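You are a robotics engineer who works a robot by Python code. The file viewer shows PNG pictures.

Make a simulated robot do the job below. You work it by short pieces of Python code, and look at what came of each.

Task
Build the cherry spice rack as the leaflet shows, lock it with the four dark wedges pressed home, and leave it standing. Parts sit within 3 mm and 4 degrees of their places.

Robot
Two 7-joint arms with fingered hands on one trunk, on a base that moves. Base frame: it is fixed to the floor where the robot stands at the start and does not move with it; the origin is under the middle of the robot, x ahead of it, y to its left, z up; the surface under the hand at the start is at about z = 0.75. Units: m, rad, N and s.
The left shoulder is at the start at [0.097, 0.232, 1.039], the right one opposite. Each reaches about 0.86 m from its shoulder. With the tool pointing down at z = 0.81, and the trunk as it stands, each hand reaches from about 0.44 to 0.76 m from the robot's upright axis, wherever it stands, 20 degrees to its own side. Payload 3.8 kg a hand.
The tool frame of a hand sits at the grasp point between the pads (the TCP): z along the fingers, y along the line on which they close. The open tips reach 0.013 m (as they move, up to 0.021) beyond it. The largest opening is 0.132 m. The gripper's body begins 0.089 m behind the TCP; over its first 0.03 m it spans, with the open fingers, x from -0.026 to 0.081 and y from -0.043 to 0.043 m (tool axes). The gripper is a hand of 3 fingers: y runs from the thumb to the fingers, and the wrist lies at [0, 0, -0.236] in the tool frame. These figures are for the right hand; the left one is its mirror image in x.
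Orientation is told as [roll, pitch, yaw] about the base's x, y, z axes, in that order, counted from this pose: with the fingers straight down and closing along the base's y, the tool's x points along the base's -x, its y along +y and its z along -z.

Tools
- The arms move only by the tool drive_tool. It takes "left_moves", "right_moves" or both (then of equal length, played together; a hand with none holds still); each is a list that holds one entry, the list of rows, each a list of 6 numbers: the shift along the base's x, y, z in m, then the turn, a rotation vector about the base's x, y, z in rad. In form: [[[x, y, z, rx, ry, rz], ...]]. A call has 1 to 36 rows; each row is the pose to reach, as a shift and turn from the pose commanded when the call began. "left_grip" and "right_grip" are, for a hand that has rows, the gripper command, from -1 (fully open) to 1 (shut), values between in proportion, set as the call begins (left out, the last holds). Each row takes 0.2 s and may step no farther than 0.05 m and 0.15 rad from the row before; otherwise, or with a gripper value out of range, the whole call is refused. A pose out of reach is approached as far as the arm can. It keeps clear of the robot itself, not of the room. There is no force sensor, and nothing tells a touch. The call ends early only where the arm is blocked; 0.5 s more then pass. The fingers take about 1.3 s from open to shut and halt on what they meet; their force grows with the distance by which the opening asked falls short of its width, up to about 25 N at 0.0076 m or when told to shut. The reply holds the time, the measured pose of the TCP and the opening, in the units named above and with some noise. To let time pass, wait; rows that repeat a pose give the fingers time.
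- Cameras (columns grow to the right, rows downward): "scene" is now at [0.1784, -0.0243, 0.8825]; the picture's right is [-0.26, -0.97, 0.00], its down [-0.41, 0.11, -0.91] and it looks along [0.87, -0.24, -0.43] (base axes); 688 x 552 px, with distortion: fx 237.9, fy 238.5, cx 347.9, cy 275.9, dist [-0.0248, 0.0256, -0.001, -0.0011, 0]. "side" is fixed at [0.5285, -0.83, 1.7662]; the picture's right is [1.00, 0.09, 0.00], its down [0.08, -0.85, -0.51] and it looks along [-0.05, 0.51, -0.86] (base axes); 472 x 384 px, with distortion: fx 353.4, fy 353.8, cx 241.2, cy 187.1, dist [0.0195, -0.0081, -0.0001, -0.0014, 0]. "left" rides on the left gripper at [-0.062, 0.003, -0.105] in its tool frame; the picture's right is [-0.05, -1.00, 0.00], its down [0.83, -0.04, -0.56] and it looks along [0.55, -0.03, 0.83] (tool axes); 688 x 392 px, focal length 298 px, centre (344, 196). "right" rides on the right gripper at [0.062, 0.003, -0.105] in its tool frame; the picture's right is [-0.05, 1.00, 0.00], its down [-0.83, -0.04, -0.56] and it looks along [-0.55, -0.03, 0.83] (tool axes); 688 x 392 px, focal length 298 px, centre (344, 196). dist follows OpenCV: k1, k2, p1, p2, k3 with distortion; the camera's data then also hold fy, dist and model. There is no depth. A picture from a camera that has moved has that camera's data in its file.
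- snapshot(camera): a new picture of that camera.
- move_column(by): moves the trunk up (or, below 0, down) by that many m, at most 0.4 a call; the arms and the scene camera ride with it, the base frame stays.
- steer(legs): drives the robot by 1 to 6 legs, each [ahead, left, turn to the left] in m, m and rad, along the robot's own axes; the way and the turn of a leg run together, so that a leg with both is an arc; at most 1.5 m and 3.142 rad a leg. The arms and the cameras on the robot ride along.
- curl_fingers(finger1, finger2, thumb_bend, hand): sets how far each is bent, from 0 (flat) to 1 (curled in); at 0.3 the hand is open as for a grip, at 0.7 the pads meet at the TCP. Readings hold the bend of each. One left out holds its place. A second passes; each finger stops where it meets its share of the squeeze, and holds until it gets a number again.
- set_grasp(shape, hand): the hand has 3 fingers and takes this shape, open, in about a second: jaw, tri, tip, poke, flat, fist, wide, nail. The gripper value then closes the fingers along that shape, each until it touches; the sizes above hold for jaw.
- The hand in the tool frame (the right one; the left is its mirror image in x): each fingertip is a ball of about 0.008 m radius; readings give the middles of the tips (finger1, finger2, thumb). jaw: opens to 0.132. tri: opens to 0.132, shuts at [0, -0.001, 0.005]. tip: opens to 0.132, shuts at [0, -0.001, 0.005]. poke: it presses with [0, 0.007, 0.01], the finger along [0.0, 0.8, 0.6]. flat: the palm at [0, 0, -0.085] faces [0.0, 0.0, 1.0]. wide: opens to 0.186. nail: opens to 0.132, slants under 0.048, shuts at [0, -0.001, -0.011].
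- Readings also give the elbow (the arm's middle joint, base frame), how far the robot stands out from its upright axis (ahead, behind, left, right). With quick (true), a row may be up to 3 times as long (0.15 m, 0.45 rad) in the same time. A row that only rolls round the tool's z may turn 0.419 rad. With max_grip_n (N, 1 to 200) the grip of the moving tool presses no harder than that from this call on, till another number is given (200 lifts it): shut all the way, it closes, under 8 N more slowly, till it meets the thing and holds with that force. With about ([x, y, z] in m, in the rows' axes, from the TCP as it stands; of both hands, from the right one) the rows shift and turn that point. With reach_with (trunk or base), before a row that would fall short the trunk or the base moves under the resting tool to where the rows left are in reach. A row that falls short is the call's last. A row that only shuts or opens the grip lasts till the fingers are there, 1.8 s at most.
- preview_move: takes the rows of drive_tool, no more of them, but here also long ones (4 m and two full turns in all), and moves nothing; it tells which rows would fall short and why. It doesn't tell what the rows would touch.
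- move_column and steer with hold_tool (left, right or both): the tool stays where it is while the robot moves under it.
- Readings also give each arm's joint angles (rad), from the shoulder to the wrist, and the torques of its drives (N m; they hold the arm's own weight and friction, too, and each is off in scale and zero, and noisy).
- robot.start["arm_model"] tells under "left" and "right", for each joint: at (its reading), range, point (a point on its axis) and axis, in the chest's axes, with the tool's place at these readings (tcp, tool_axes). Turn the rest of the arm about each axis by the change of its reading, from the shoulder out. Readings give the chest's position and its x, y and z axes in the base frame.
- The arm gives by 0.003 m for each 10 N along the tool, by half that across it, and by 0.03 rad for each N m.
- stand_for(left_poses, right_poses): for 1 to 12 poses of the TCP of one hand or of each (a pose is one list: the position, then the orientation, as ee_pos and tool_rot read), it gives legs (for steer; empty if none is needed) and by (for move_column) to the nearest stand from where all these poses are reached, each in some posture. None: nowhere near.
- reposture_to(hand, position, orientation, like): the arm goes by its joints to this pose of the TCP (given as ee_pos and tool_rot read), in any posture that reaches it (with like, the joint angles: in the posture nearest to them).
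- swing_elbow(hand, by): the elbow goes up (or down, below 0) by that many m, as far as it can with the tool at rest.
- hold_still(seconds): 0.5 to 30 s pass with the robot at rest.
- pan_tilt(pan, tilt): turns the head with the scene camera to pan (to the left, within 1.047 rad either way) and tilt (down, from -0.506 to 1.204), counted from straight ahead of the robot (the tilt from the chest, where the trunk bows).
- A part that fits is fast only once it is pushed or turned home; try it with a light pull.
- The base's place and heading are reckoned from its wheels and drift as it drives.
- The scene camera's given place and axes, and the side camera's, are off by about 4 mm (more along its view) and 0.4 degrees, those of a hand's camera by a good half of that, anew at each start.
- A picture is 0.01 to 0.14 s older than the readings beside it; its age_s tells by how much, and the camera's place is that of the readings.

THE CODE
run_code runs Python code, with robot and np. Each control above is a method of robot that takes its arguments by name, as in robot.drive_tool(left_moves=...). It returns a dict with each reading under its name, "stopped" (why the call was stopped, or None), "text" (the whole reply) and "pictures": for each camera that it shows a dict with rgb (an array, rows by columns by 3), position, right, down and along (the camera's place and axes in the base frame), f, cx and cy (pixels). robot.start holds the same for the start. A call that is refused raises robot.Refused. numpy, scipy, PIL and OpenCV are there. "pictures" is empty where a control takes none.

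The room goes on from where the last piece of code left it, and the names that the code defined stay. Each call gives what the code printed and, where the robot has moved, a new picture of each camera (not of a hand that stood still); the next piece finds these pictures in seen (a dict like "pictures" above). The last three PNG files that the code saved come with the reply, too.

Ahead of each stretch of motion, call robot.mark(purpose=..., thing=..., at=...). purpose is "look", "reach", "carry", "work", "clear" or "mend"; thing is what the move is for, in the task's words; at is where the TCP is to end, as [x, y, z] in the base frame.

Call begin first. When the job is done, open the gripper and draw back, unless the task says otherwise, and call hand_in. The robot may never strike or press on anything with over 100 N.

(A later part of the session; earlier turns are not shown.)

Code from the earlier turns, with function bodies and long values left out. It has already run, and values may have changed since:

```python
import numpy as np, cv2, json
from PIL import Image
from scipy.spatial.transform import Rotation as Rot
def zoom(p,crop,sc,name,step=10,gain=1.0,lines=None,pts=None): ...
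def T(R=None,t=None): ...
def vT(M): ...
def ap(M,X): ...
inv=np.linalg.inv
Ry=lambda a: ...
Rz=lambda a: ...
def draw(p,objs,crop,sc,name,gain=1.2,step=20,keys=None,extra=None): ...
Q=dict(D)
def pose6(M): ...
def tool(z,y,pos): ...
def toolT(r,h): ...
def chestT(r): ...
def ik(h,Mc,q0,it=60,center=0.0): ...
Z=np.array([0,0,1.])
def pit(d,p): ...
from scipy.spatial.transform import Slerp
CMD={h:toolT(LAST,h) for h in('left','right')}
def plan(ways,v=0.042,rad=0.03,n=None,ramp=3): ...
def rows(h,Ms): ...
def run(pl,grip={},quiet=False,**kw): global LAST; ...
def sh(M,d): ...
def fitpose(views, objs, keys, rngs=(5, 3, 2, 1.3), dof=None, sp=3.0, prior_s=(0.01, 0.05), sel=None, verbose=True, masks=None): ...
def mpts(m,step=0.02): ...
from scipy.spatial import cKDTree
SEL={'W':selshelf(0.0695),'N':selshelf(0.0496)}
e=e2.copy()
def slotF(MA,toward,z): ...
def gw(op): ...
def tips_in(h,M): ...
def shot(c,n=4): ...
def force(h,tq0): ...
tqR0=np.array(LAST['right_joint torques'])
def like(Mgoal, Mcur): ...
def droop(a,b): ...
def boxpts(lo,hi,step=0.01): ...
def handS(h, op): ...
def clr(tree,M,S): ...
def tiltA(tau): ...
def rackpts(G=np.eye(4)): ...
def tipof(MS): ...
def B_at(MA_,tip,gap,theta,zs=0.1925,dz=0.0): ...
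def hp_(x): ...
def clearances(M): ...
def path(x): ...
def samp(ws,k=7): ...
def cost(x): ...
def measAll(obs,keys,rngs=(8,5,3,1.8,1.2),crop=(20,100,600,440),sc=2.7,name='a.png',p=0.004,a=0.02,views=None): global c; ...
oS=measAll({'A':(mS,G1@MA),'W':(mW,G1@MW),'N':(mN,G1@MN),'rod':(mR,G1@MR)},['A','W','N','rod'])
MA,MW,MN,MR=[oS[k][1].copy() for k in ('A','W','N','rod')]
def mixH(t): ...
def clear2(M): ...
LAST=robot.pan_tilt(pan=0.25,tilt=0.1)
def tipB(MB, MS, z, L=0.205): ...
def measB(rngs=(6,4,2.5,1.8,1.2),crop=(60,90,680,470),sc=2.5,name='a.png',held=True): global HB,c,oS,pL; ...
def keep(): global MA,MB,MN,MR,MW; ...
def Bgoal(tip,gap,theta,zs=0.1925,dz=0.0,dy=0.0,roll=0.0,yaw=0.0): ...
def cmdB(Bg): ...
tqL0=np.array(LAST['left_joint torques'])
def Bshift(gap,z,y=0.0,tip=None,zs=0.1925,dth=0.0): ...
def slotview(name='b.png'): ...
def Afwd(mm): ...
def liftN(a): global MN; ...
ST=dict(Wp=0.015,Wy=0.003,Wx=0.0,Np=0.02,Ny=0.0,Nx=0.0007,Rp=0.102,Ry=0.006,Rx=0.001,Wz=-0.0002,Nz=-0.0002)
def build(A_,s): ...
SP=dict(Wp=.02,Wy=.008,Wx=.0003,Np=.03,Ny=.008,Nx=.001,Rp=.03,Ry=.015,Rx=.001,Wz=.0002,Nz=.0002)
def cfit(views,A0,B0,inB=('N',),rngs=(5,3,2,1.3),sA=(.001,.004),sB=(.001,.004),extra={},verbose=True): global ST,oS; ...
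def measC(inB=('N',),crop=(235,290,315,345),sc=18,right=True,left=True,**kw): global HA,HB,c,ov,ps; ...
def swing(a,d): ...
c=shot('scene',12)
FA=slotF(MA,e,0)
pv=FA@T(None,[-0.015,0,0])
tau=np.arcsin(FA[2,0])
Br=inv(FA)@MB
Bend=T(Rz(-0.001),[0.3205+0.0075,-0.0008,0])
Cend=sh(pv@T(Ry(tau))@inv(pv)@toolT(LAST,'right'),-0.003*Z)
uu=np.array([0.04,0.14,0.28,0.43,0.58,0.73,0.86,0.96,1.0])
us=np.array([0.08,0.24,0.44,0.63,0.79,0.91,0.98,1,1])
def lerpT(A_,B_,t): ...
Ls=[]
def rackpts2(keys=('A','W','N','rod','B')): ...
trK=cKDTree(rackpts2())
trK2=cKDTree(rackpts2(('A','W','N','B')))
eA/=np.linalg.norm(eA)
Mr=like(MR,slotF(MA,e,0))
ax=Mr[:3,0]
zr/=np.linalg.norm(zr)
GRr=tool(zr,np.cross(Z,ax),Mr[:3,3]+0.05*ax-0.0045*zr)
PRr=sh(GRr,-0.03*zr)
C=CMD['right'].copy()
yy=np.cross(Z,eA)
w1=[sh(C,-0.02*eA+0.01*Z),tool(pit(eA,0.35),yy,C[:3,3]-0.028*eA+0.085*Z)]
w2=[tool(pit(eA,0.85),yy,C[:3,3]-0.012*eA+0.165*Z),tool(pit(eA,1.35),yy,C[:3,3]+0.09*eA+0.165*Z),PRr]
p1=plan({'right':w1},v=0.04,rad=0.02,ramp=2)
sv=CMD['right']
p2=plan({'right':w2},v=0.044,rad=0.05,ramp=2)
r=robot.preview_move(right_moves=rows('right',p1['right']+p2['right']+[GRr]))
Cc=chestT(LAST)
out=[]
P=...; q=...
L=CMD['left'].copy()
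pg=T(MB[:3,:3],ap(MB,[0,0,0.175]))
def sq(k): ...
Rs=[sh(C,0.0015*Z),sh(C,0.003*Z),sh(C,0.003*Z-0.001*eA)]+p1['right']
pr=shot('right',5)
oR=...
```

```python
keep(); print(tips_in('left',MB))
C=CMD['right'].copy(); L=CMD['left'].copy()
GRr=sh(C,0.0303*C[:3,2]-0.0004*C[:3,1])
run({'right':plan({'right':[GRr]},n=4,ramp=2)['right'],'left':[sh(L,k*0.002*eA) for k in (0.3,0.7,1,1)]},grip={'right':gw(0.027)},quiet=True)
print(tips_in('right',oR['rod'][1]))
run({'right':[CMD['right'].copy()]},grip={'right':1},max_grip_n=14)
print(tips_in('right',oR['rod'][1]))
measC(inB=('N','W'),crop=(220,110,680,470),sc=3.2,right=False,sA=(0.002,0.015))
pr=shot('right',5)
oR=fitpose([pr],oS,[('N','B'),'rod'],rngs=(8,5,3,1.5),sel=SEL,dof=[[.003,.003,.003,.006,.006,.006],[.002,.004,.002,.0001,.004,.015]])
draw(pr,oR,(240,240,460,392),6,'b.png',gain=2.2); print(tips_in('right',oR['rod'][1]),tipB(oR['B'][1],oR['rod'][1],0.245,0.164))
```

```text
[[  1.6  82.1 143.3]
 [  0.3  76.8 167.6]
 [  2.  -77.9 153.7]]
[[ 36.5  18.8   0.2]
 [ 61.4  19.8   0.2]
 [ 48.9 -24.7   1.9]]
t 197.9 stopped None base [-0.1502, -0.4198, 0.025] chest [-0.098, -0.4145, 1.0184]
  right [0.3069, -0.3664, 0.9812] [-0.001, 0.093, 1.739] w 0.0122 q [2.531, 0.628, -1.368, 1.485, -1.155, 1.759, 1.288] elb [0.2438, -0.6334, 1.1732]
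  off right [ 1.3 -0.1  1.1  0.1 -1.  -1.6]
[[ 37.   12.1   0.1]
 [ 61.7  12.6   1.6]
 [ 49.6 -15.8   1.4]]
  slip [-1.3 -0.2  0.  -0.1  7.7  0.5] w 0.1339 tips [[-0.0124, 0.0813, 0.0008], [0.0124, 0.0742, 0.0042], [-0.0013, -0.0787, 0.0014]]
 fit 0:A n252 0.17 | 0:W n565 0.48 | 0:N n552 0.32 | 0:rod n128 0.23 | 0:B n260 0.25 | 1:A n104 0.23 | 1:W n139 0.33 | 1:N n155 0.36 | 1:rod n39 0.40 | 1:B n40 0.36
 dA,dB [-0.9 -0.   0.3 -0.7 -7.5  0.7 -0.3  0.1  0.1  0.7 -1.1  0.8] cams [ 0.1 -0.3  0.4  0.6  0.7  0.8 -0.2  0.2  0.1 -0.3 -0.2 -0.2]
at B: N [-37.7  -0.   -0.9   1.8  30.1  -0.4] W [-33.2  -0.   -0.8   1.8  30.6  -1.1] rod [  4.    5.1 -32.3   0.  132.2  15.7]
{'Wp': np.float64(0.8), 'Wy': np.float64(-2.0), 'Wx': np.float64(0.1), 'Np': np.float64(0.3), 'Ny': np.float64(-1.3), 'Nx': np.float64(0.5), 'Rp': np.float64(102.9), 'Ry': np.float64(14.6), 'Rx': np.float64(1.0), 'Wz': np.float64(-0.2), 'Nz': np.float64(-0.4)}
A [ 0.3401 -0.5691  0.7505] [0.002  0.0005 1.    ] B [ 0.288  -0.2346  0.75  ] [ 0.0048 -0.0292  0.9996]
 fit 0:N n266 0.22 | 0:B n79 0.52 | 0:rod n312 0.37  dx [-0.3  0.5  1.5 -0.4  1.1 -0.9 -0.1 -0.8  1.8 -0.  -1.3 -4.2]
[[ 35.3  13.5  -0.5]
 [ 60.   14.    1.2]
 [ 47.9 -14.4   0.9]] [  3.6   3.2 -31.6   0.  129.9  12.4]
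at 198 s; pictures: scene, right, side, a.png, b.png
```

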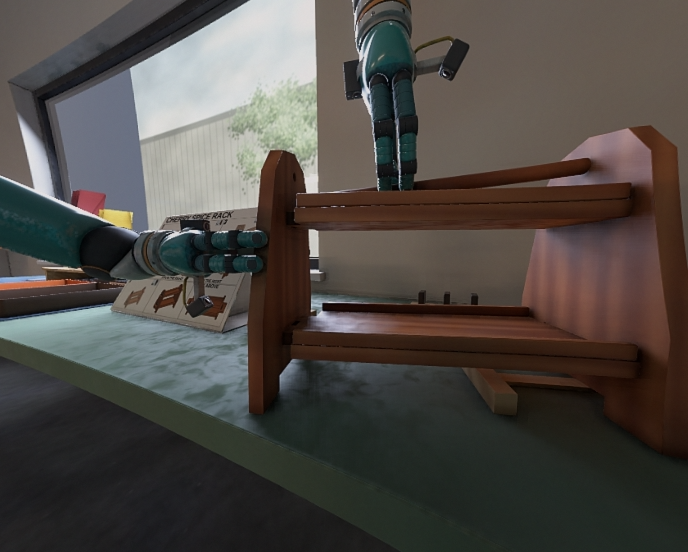

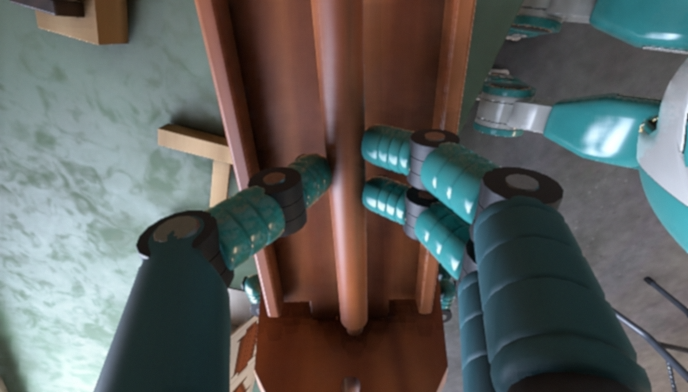

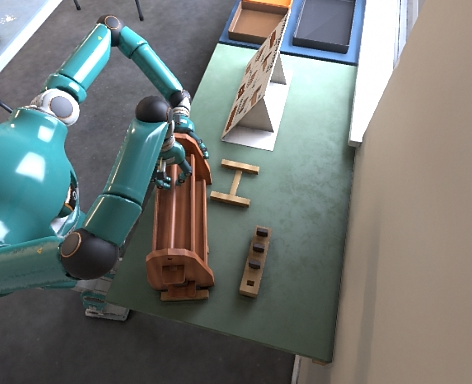

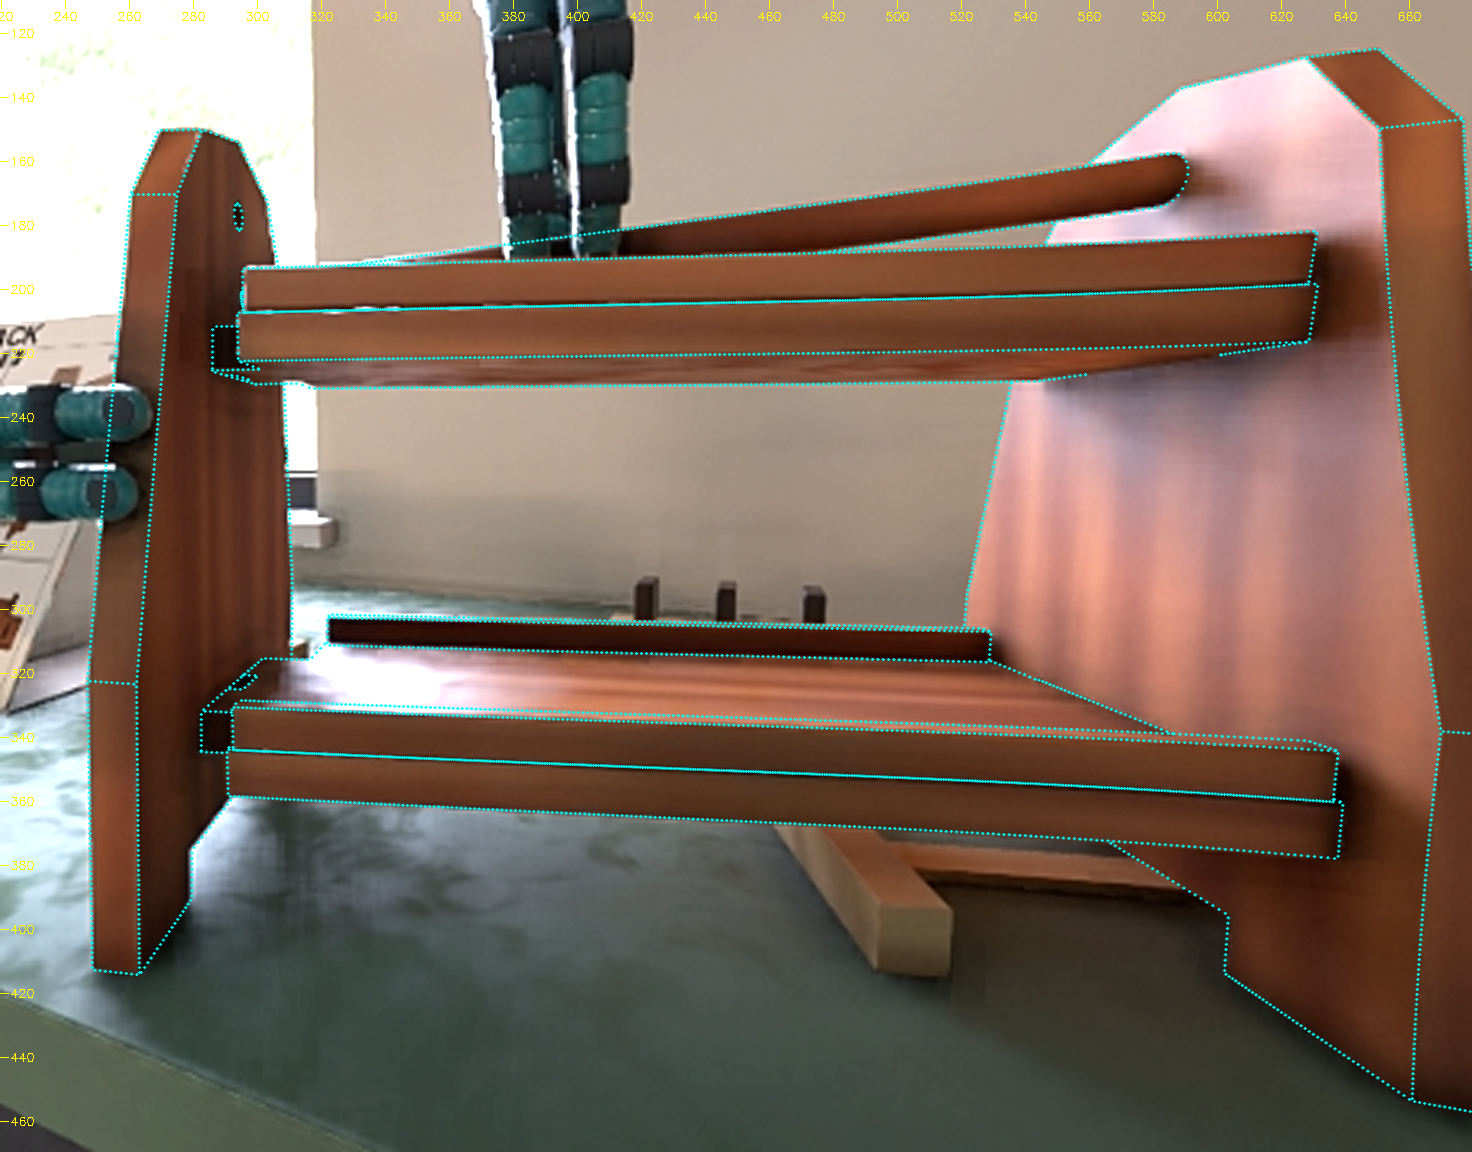

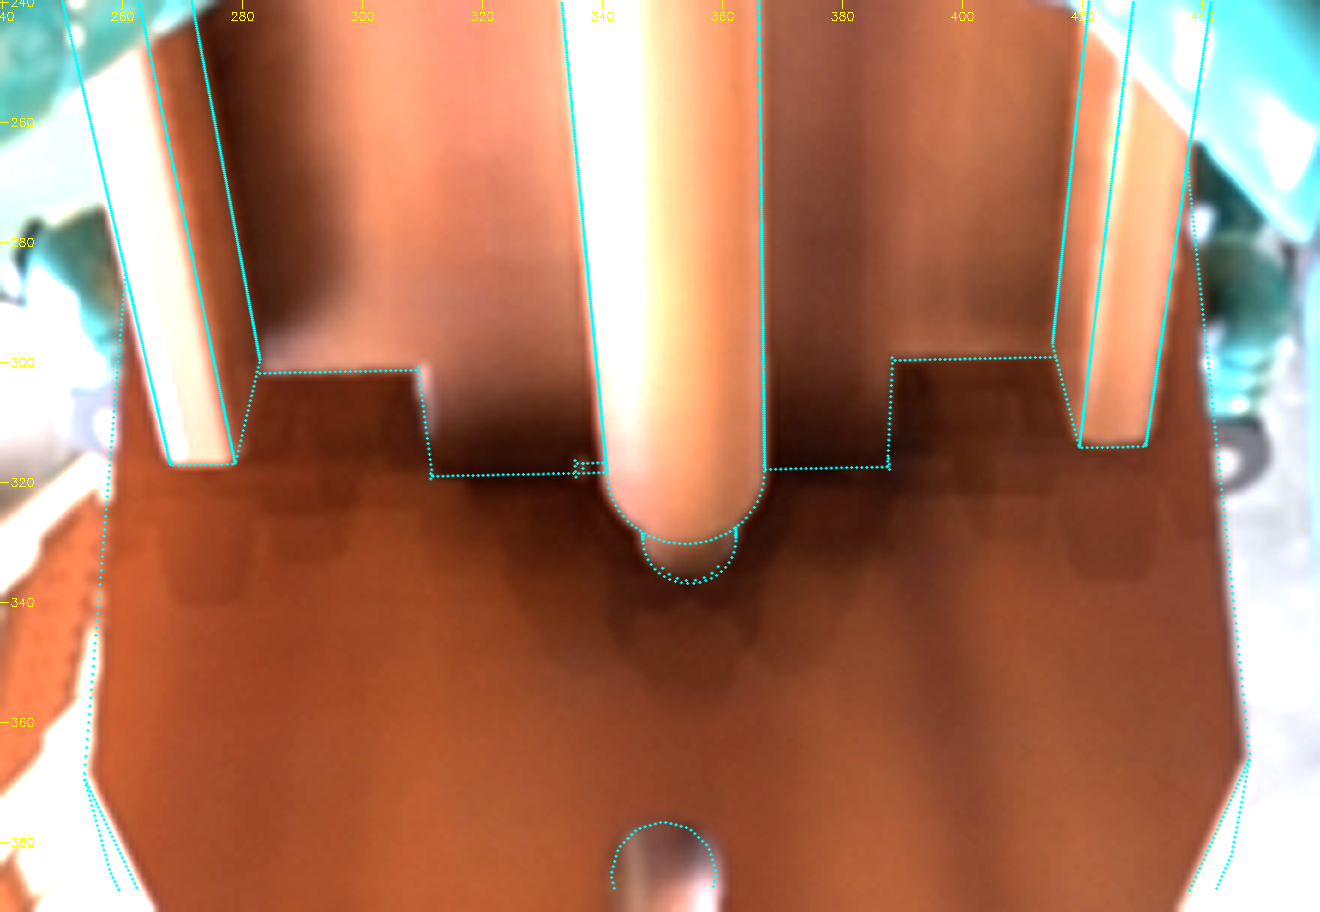

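```python
keep()
C=CMD['right'].copy(); pvr=slotF(MA,e,0.245)@T(None,[-0.0075,0,0])
def lift(k): return sh(pvr@T(Rz(-0.0105*k)@Ry(-0.0995*k))@inv(pvr)@C,-0.0012*k*eA)
robot.mark(purpose='work',thing='rod',at=[float(x) for x in lift(1)[:3,3]])
run({'right':[lift(k) for k in (0.12,0.38,0.68,0.9,1)]})
ST['Rp']=0.003; ST['Ry']=0.002; ST['Rx']=0.0003
def measRod():
    global oR,pr
    measC(inB=('N','W'),crop=(265,150,345,215),sc=17,right=False,sA=(0.002,0.015))
    pr=shot('right',6)
    oR=fitpose([pr],oS,[('N','B'),'rod'],rngs=(6,4,2.5,1.5),sel=SEL,dof=[[.003,.003,.003,.006,.006,.006],[.002,.004,.002,.0001,.004,.015]])
    a=draw(pr,oR,(310,290,400,370),10,None,gain=2.6); b=zoom(pr,(310,290,400,370),10,None,gain=2.6); Image.fromarray(np.hstack([a,b])).save('b.png')
    print('right cam',tipB(oR['B'][1],oR['rod'][1],0.245,0.164))
measRod()
```

```text
t 199.2 stopped None base [-0.1502, -0.4198, 0.025] chest [-0.098, -0.4146, 1.0184]
  right [0.3087, -0.3666, 1.0002] [0.001, -0.005, 1.731] w 0.0115 q [2.525, 0.684, -1.319, 1.492, -1.127, 1.731, 1.278] elb [0.2419, -0.6537, 1.1787]
  off right [ 0.8  0.1 -0.4 -1.9  2.   1.1]
  slip [ 0.1 -0.  -0.  -0.1 -0.6  0.7] w 0.1339 tips [[-0.0126, 0.0805, 0.0007], [0.0124, 0.0742, 0.0042], [-0.0013, -0.0787, 0.0014]]
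 fit 0:A n252 0.18 | 0:W n568 0.50 | 0:N n553 0.29 | 0:rod n234 0.34 | 0:B n254 0.27 | 1:A n104 0.22 | 1:W n139 0.33 | 1:N n159 0.40 | 1:rod n58 0.30 | 1:B n40 0.36
 dA,dB [ 0.1  0.1 -0.   0.1  1.  -0.2 -0.2  0.1  0.2  0.6 -0.5  1. ] cams [ 0.1 -0.5  0.3  0.7  0.6  0.9 -0.3  0.   0.1 -0.2 -0.2 -0.1]
at B: N [-37.6   0.   -0.9   2.7  31.9   0.2] W [-33.   -0.   -0.8   2.6  32.3  -0.9] rod [ 2.1  0.6 -0.8  0.  36.5  2.6]
{'Wp': np.float64(1.6), 'Wy': np.float64(-1.7), 'Wx': np.float64(0.1), 'Np': np.float64(1.2), 'Ny': np.float64(-0.7), 'Nx': np.float64(0.6), 'Rp': np.float64(5.9), 'Ry': np.float64(1.7), 'Rx': np.float64(0.3), 'Wz': np.float64(-0.2), 'Nz': np.float64(-0.3)}
A [ 0.3401 -0.569   0.7504] [ 0.0021 -0.0005  1.    ] B [ 0.2881 -0.2342  0.75  ] [ 0.0042 -0.0312  0.9995]
 fit 0:N n234 0.21 | 0:B n179 0.28 | 0:rod n307 0.37  dx [-0.2  0.3  1.1  1.2  0.5 -1.7 -0.2 -0.3  0.4 -0.  -1.   1. ]
right cam [ 2.1  0.5 -1.2  0.  34.9  5.3]
at 199 s; pictures: scene, right, side, a.png, b.png
```

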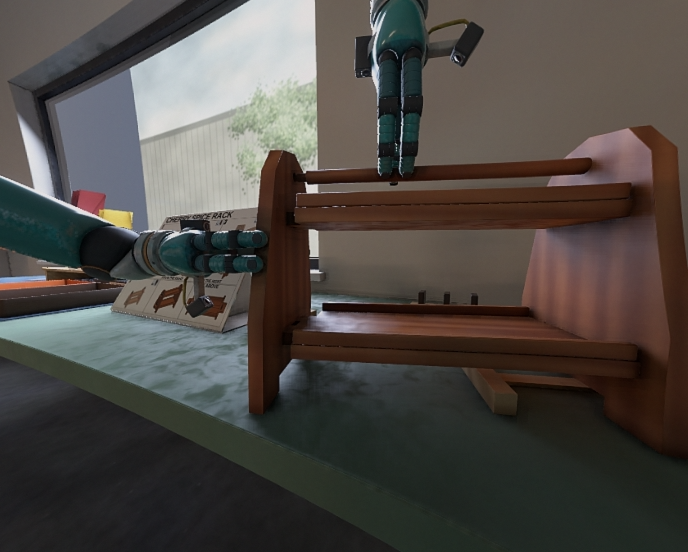

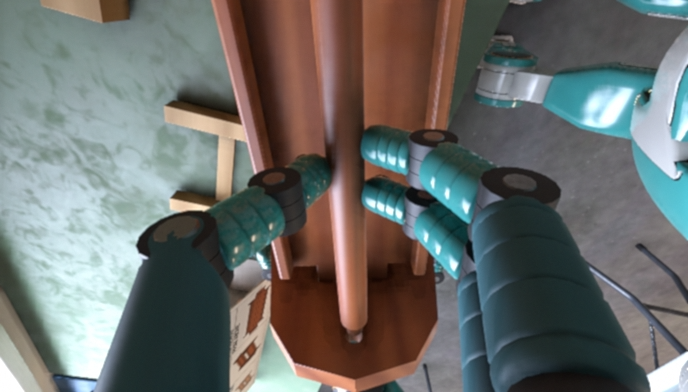

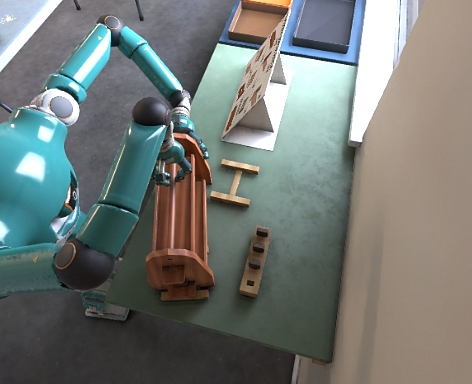

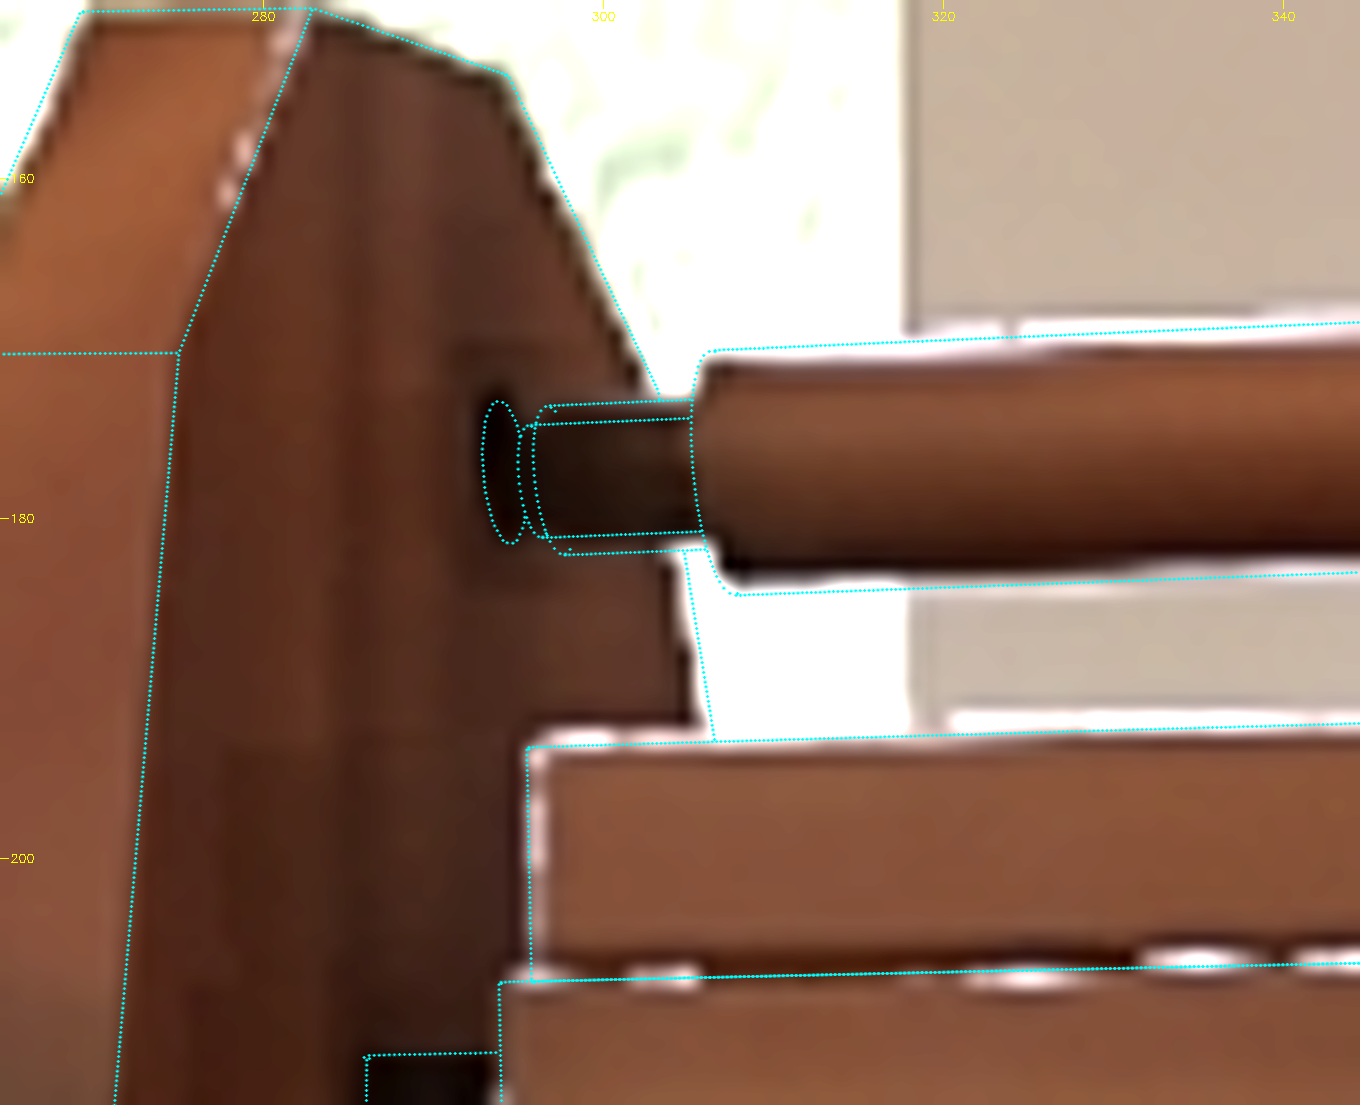

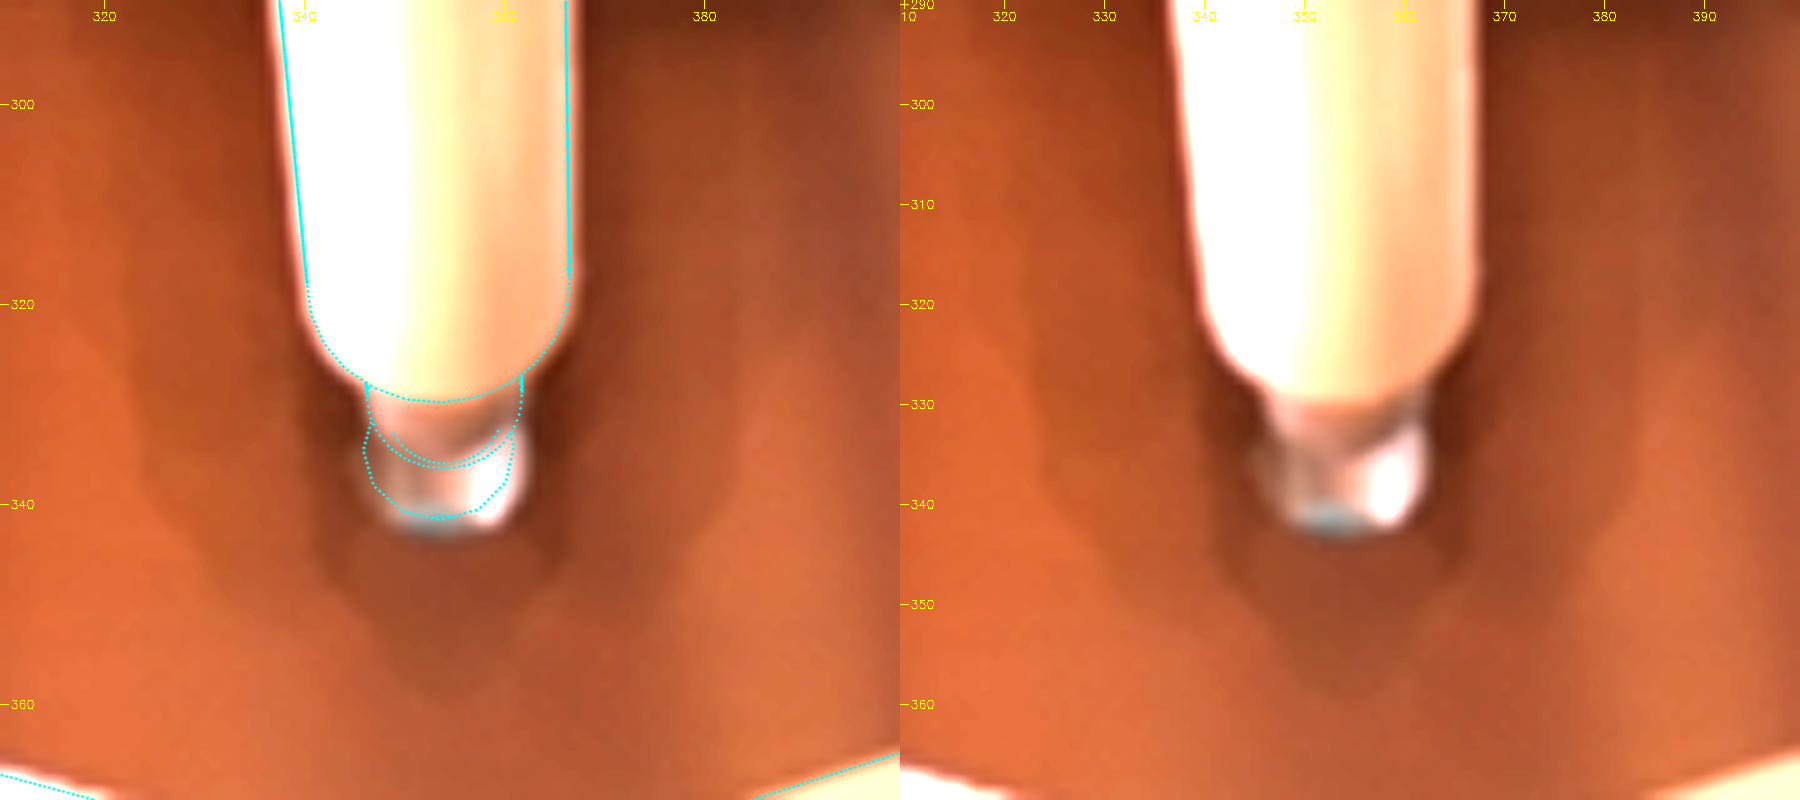

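```python
keep()
C=CMD['right'].copy(); L=CMD['left'].copy()
C2=pvr@T(Rz(-0.001)@Ry(-0.003))@inv(pvr)@C
tqL1=np.array(LAST['left_joint torques']); tqR1=np.array(LAST['right_joint torques'])
robot.mark(purpose='work',thing='second side',at=[float(x) for x in sh(L,-0.02*eA)[:3,3]])
run({'right':[C2]*5,'left':[sh(L,-k*eA+0.0005*Z) for k in (0.0005,0.0025,0.005,0.007,0.008)]})
print('force L',force('left',tqL1),'R',force('right',tqR1))
measRod()
```

```text
t 200.5 stopped None base [-0.1502, -0.4198, 0.025] chest [-0.0981, -0.4141, 1.0184]
  right [0.308, -0.3676, 1.0028] [0.002, -0.01, 1.731] w 0.0115 q [2.524, 0.688, -1.316, 1.492, -1.126, 1.728, 1.276] elb [0.243, -0.6551, 1.1762]
  left [0.2889, -0.2417, 0.9063] [2.748, 1.56, -1.808] w 0.1339 q [1.246, 1.749, -1.14, 2.054, 0.414, 0.867, -0.679] elb [0.0278, 0.1331, 1.0472]
  off right [-0.1 -1.   1.5 -0.1  3.3  2.1]
  off left [ 2.5  0.7  0.3  4.  -2.6 -2.2]
force L [ 2.9 -6.8  0.3] R [ 0.2  0.  -0.2]
  slip [  2.9  -0.1  -0.2   0.  -17.1   0.5] w 0.1339 tips [[-0.0126, 0.0805, 0.0007], [0.0124, 0.0742, 0.0042], [-0.0013, -0.0787, 0.0014]]
 fit 0:A n222 0.26 | 0:W n578 0.64 | 0:N n564 0.26 | 0:rod n214 0.35 | 0:B n247 0.23 | 1:A n103 0.24 | 1:W n143 0.27 | 1:N n164 0.32 | 1:rod n52 0.35 | 1:B n38 0.33
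 dA,dB [ 4.   0.  -0.4  1.1 13.3 -1.9  0.3  0.4  0.4  0.7 -0.5  0.6] cams [-0.3 -1.2  0.9  1.4  0.6  0.9 -0.2 -0.5 -0.1  0.1 -0.  -0.1]
at B: N [-38.5  -0.1  -1.4   1.1  45.8  -1.7] W [-33.6  -0.   -1.2   1.1  46.1  -2.2] rod [ 0.6  1.4 -0.5  0.  49.8  2.7]
{'Wp': np.float64(11.6), 'Wy': np.float64(-2.0), 'Wx': np.float64(0.1), 'Np': np.float64(11.3), 'Ny': np.float64(-1.5), 'Nx': np.float64(0.4), 'Rp': np.float64(15.4), 'Ry': np.float64(2.8), 'Rx': np.float64(0.4), 'Wz': np.float64(-0.1), 'Nz': np.float64(-0.3)}
A [ 0.3407 -0.571   0.7501] [ 0.003  -0.0138  0.9999] B [ 0.2893 -0.2365  0.7509] [ 0.0072 -0.0481  0.9988]
 fit 0:N n218 0.23 | 0:B n185 0.30 | 0:rod n293 0.31  dx [-2.5  1.6  2.8  0.6  2.9  0.2 -0.5  0.8  1.6 -0.  -0.7 -2.5]
right cam [-1.1  0.1 -1.3  0.  46.2 -0. ]
at 201 s; pictures: scene, left, side, a.png, b.png
```

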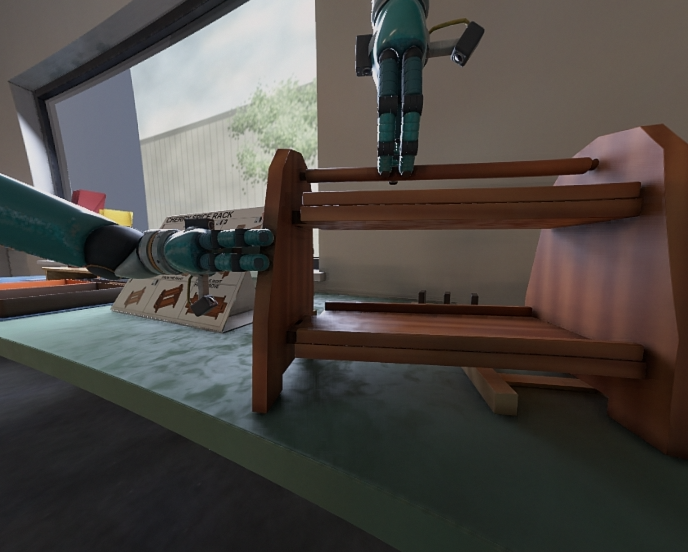

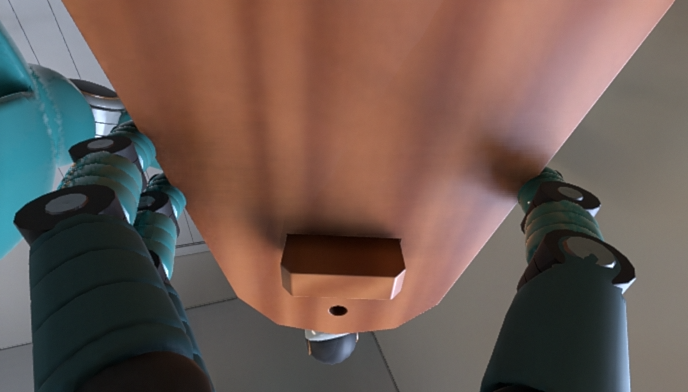

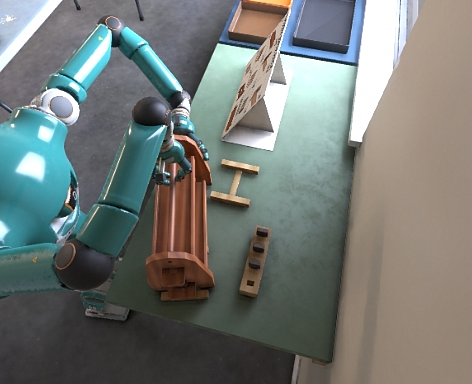

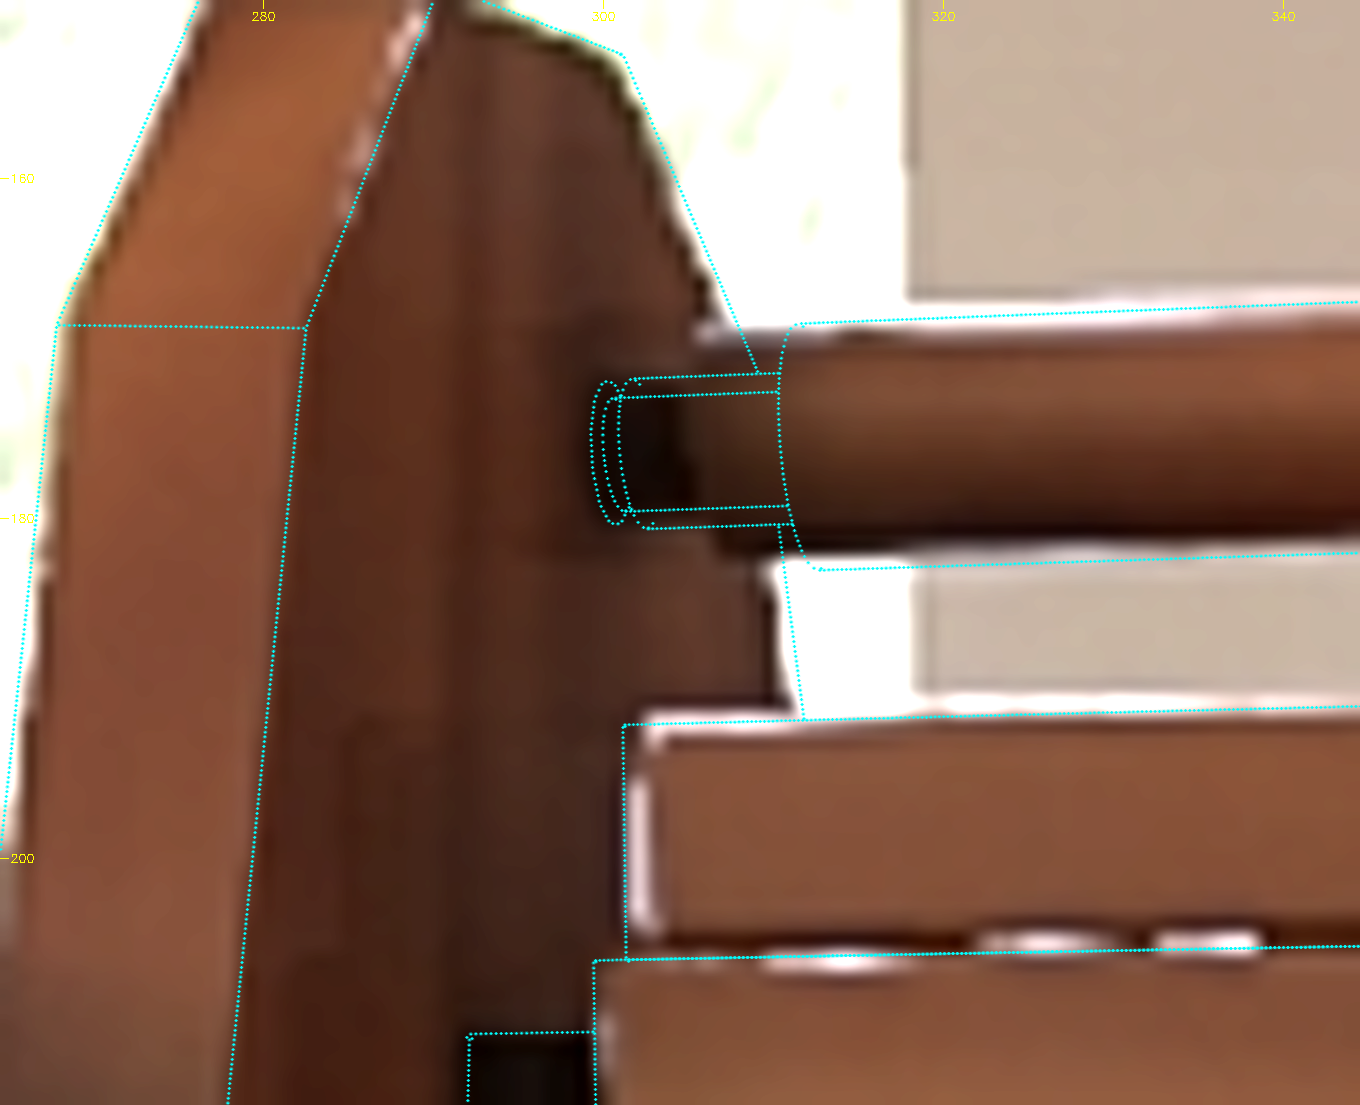

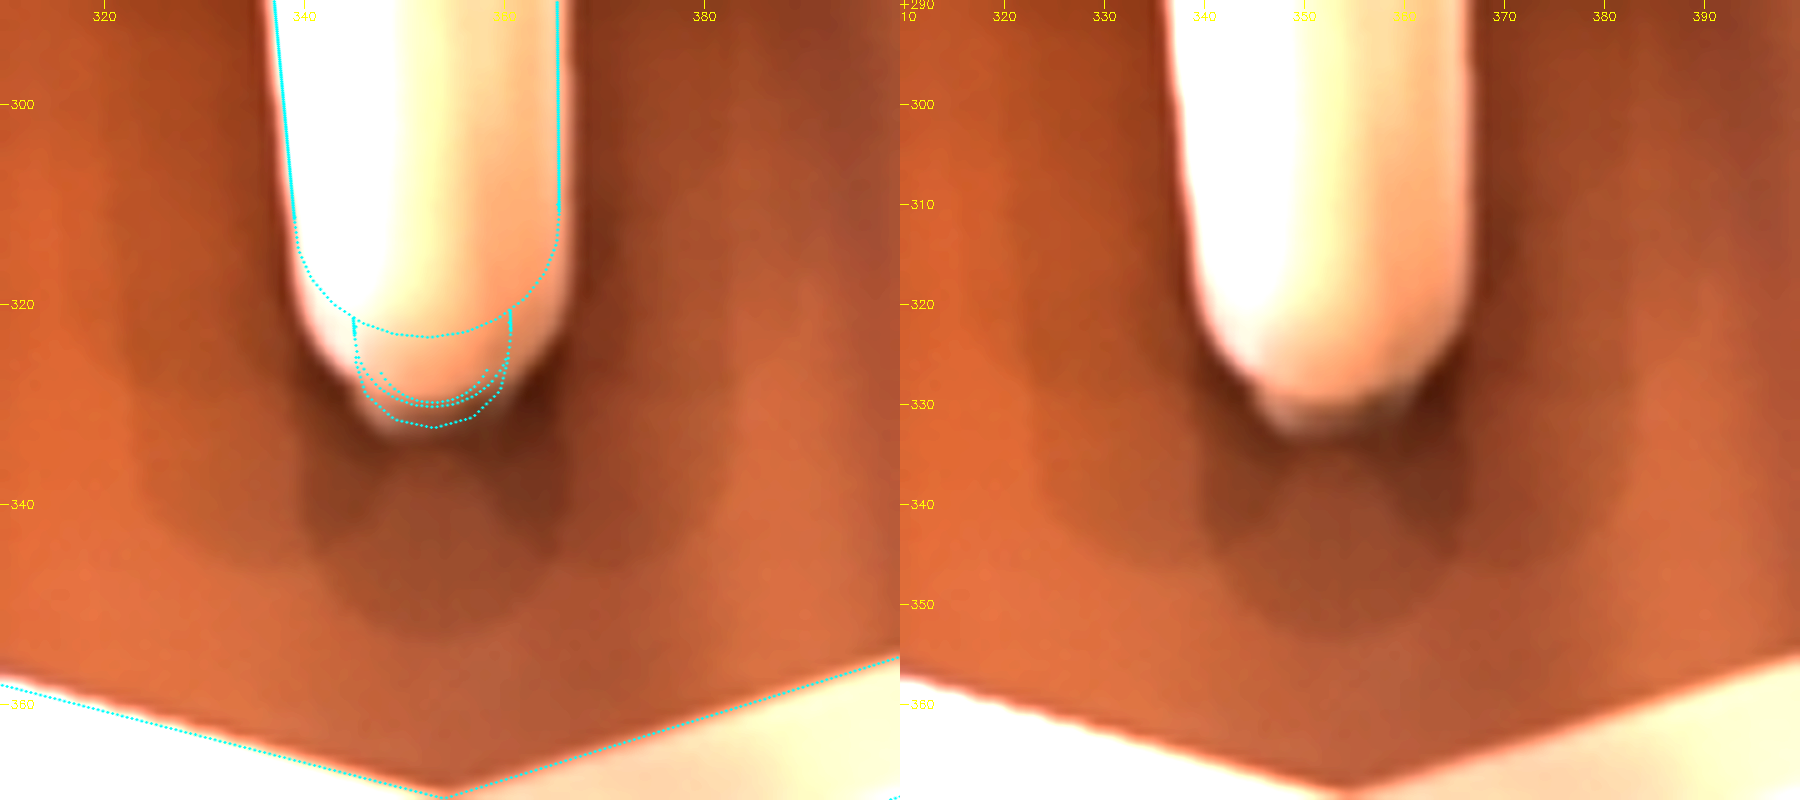

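```python
keep(); SP['Rx']=0.004; ST['Rx']=0.007
measC(inB=('N','W'),crop=(560,130,640,200),sc=14,right=False,sA=(0.002,0.015))
a=draw(c,ov[0],(560,135,630,195),12,None,gain=1.8); b=draw(c,ov[0],(270,145,340,205),12,None,gain=2.5); Image.fromarray(np.hstack([b,a])).save('a.png')
```

```text
slip [ 0.  -0.  -0.   0.  -0.1 -0.1] w 0.1339 tips [[-0.0126, 0.0805, 0.0007], [0.0124, 0.0742, 0.0042], [-0.0013, -0.0787, 0.0014]]
 fit 0:A n232 0.21 | 0:W n579 0.55 | 0:N n563 0.28 | 0:rod n215 0.32 | 0:B n237 0.22 | 1:A n104 0.26 | 1:W n144 0.26 | 1:N n166 0.32 | 1:rod n44 0.33 | 1:B n39 0.35
 dA,dB [ 0.8  0.2  0.  -1.6  3.4  0.2 -0.   0.4  0.4  0.7 -0.4  0.8] cams [-0.3 -0.7  0.8  1.1  0.7  1.2 -0.3 -0.   0.1 -0.2 -0.1 -0.1]
at B: N [-38.   -0.   -1.4   2.7  46.1  -1.2] W [-33.4  -0.   -1.2   2.7  46.4  -2.2] rod [-5.6  1.3 -0.5  0.  49.   3.2]
{'Wp': np.float64(15.2), 'Wy': np.float64(-2.1), 'Wx': np.float64(0.1), 'Np': np.float64(14.9), 'Ny': np.float64(-1.1), 'Nx': np.float64(0.5), 'Rp': np.float64(17.8), 'Ry': np.float64(3.3), 'Rx': np.float64(7.5), 'Wz': np.float64(-0.1), 'Nz': np.float64(-0.3)}
A [ 0.3406 -0.5714  0.7501] [ 0.0051 -0.0169  0.9998] B [ 0.2893 -0.2368  0.7508] [ 0.0073 -0.0481  0.9988]
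at 201 s; pictures: b.png, a.png
```

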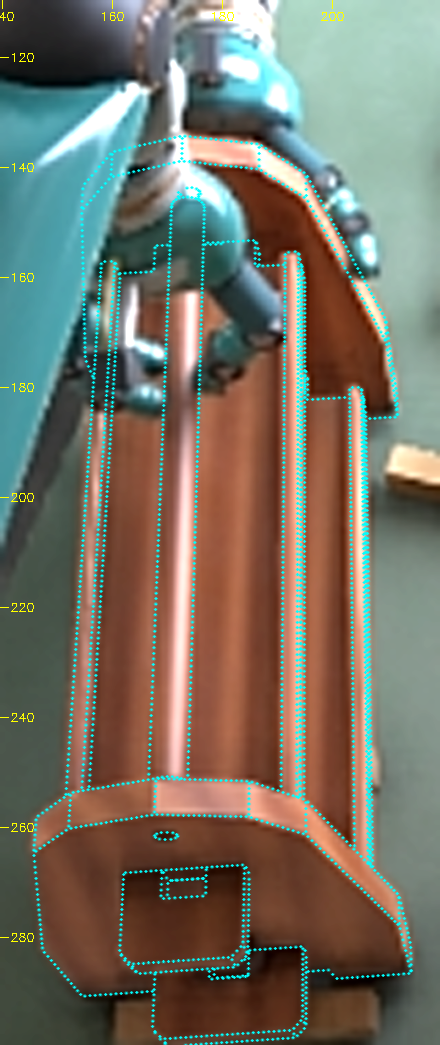

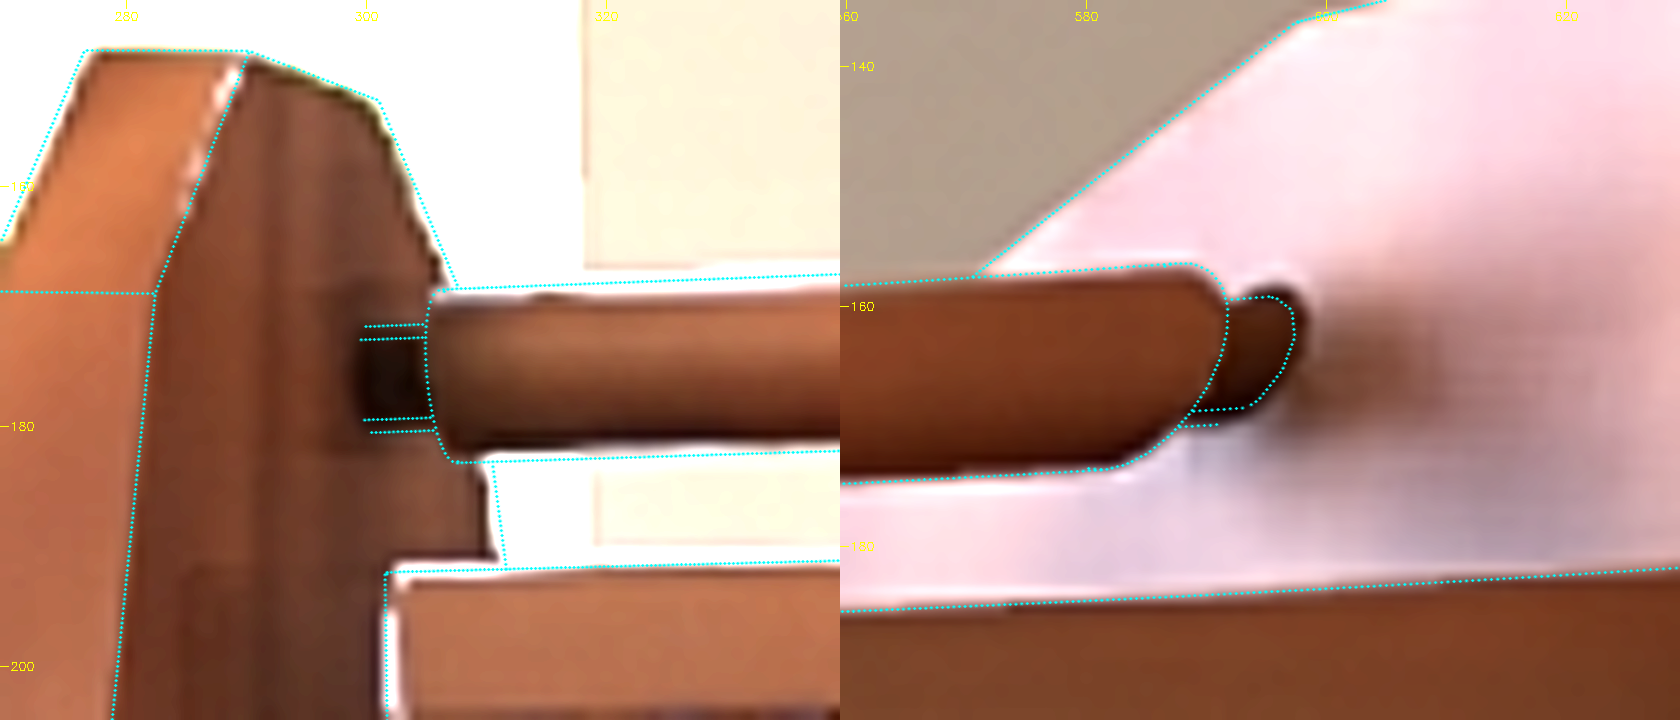

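```python
keep(); trK=cKDTree(rackpts2()); trK2=cKDTree(rackpts2(('A','W','N','B')))
C=CMD['right'].copy(); L=CMD['left'].copy(); yy=np.cross(Z,eA)
def outer(MS,sgn,z): return ap(MS,[0,0,z])+sgn*0.0075*eA
PRa=tool(eA,yy,outer(MA,-1,0.112)-0.018*eA); PLb=tool(-eA,yy,outer(MB,1,0.105)+0.021*eA)
print(PLb[:3,0],PRa[:3,0])
A0=ap(MA,[0,0,0.152])
r1=[C,C,sh(C,0.012*Z),sh(C,0.032*Z-0.005*eA)]
l1=[L,L,sh(L,0.008*eA-0.001*Z),sh(L,0.024*eA-0.006*Z)]
robot.mark(purpose='reach',thing='both sides, to press them together',at=[float(x) for x in PLb[:3,3]])
sv=dict(CMD); CMD['right']=r1[-1]; CMD['left']=l1[-1]
w2=[tool(pit(eA,1.35),yy,A0+0.09*eA+0.16*Z),tool(pit(eA,0.85),yy,A0-0.018*eA+0.16*Z),tool(pit(eA,0.3),yy,A0-0.04*eA+0.07*Z),sh(PRa,-0.008*eA+0.02*Z),PRa]
p2=plan({'right':w2},v=0.045,rad=0.04,ramp=2); n_=len(p2['right'])
pl_=plan({'left':[sh(PLb,0.008*eA+0.015*Z),PLb]},n=8,rad=0.01)['left']; p2['left']=pl_+[pl_[-1]]*(n_-8)
CMD.update(sv)
print([int(min(clr(trK,M,handS('right',op)) for op in (0.05,0.1))*1000) for M in p2['right']])
print([int(min(clr(trK,M,handS('left',op)) for op in (0.17,0.14,0.1))*1000) for M in p2['left']])
r=robot.preview_move(right_moves=rows('right',r1+p2['right']),left_moves=rows('left',l1+p2['left'])); print(r['text'])
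```

```text
[0. 0. 1.] [-0.  0. -1.]
[33, 39, 47, 51, 42, 29, 26, 18, 7, 6, 8, 0, 11, 9, 5]
[5, 7, 10, 13, 13, 11, 8, 7, 7, 7, 7, 7, 7, 7, 7]
every row is in reach
left fingertips at the last pose, as now bent (base frame): [[0.207, -0.227, 0.844], [0.213, -0.23, 0.868], [0.365, -0.202, 0.856]]
right fingertips at the last pose, as now bent (base frame): [[0.332, -0.596, 0.85], [0.332, -0.596, 0.874], [0.358, -0.593, 0.862]]
at 201 s; pictures: scene, side
```

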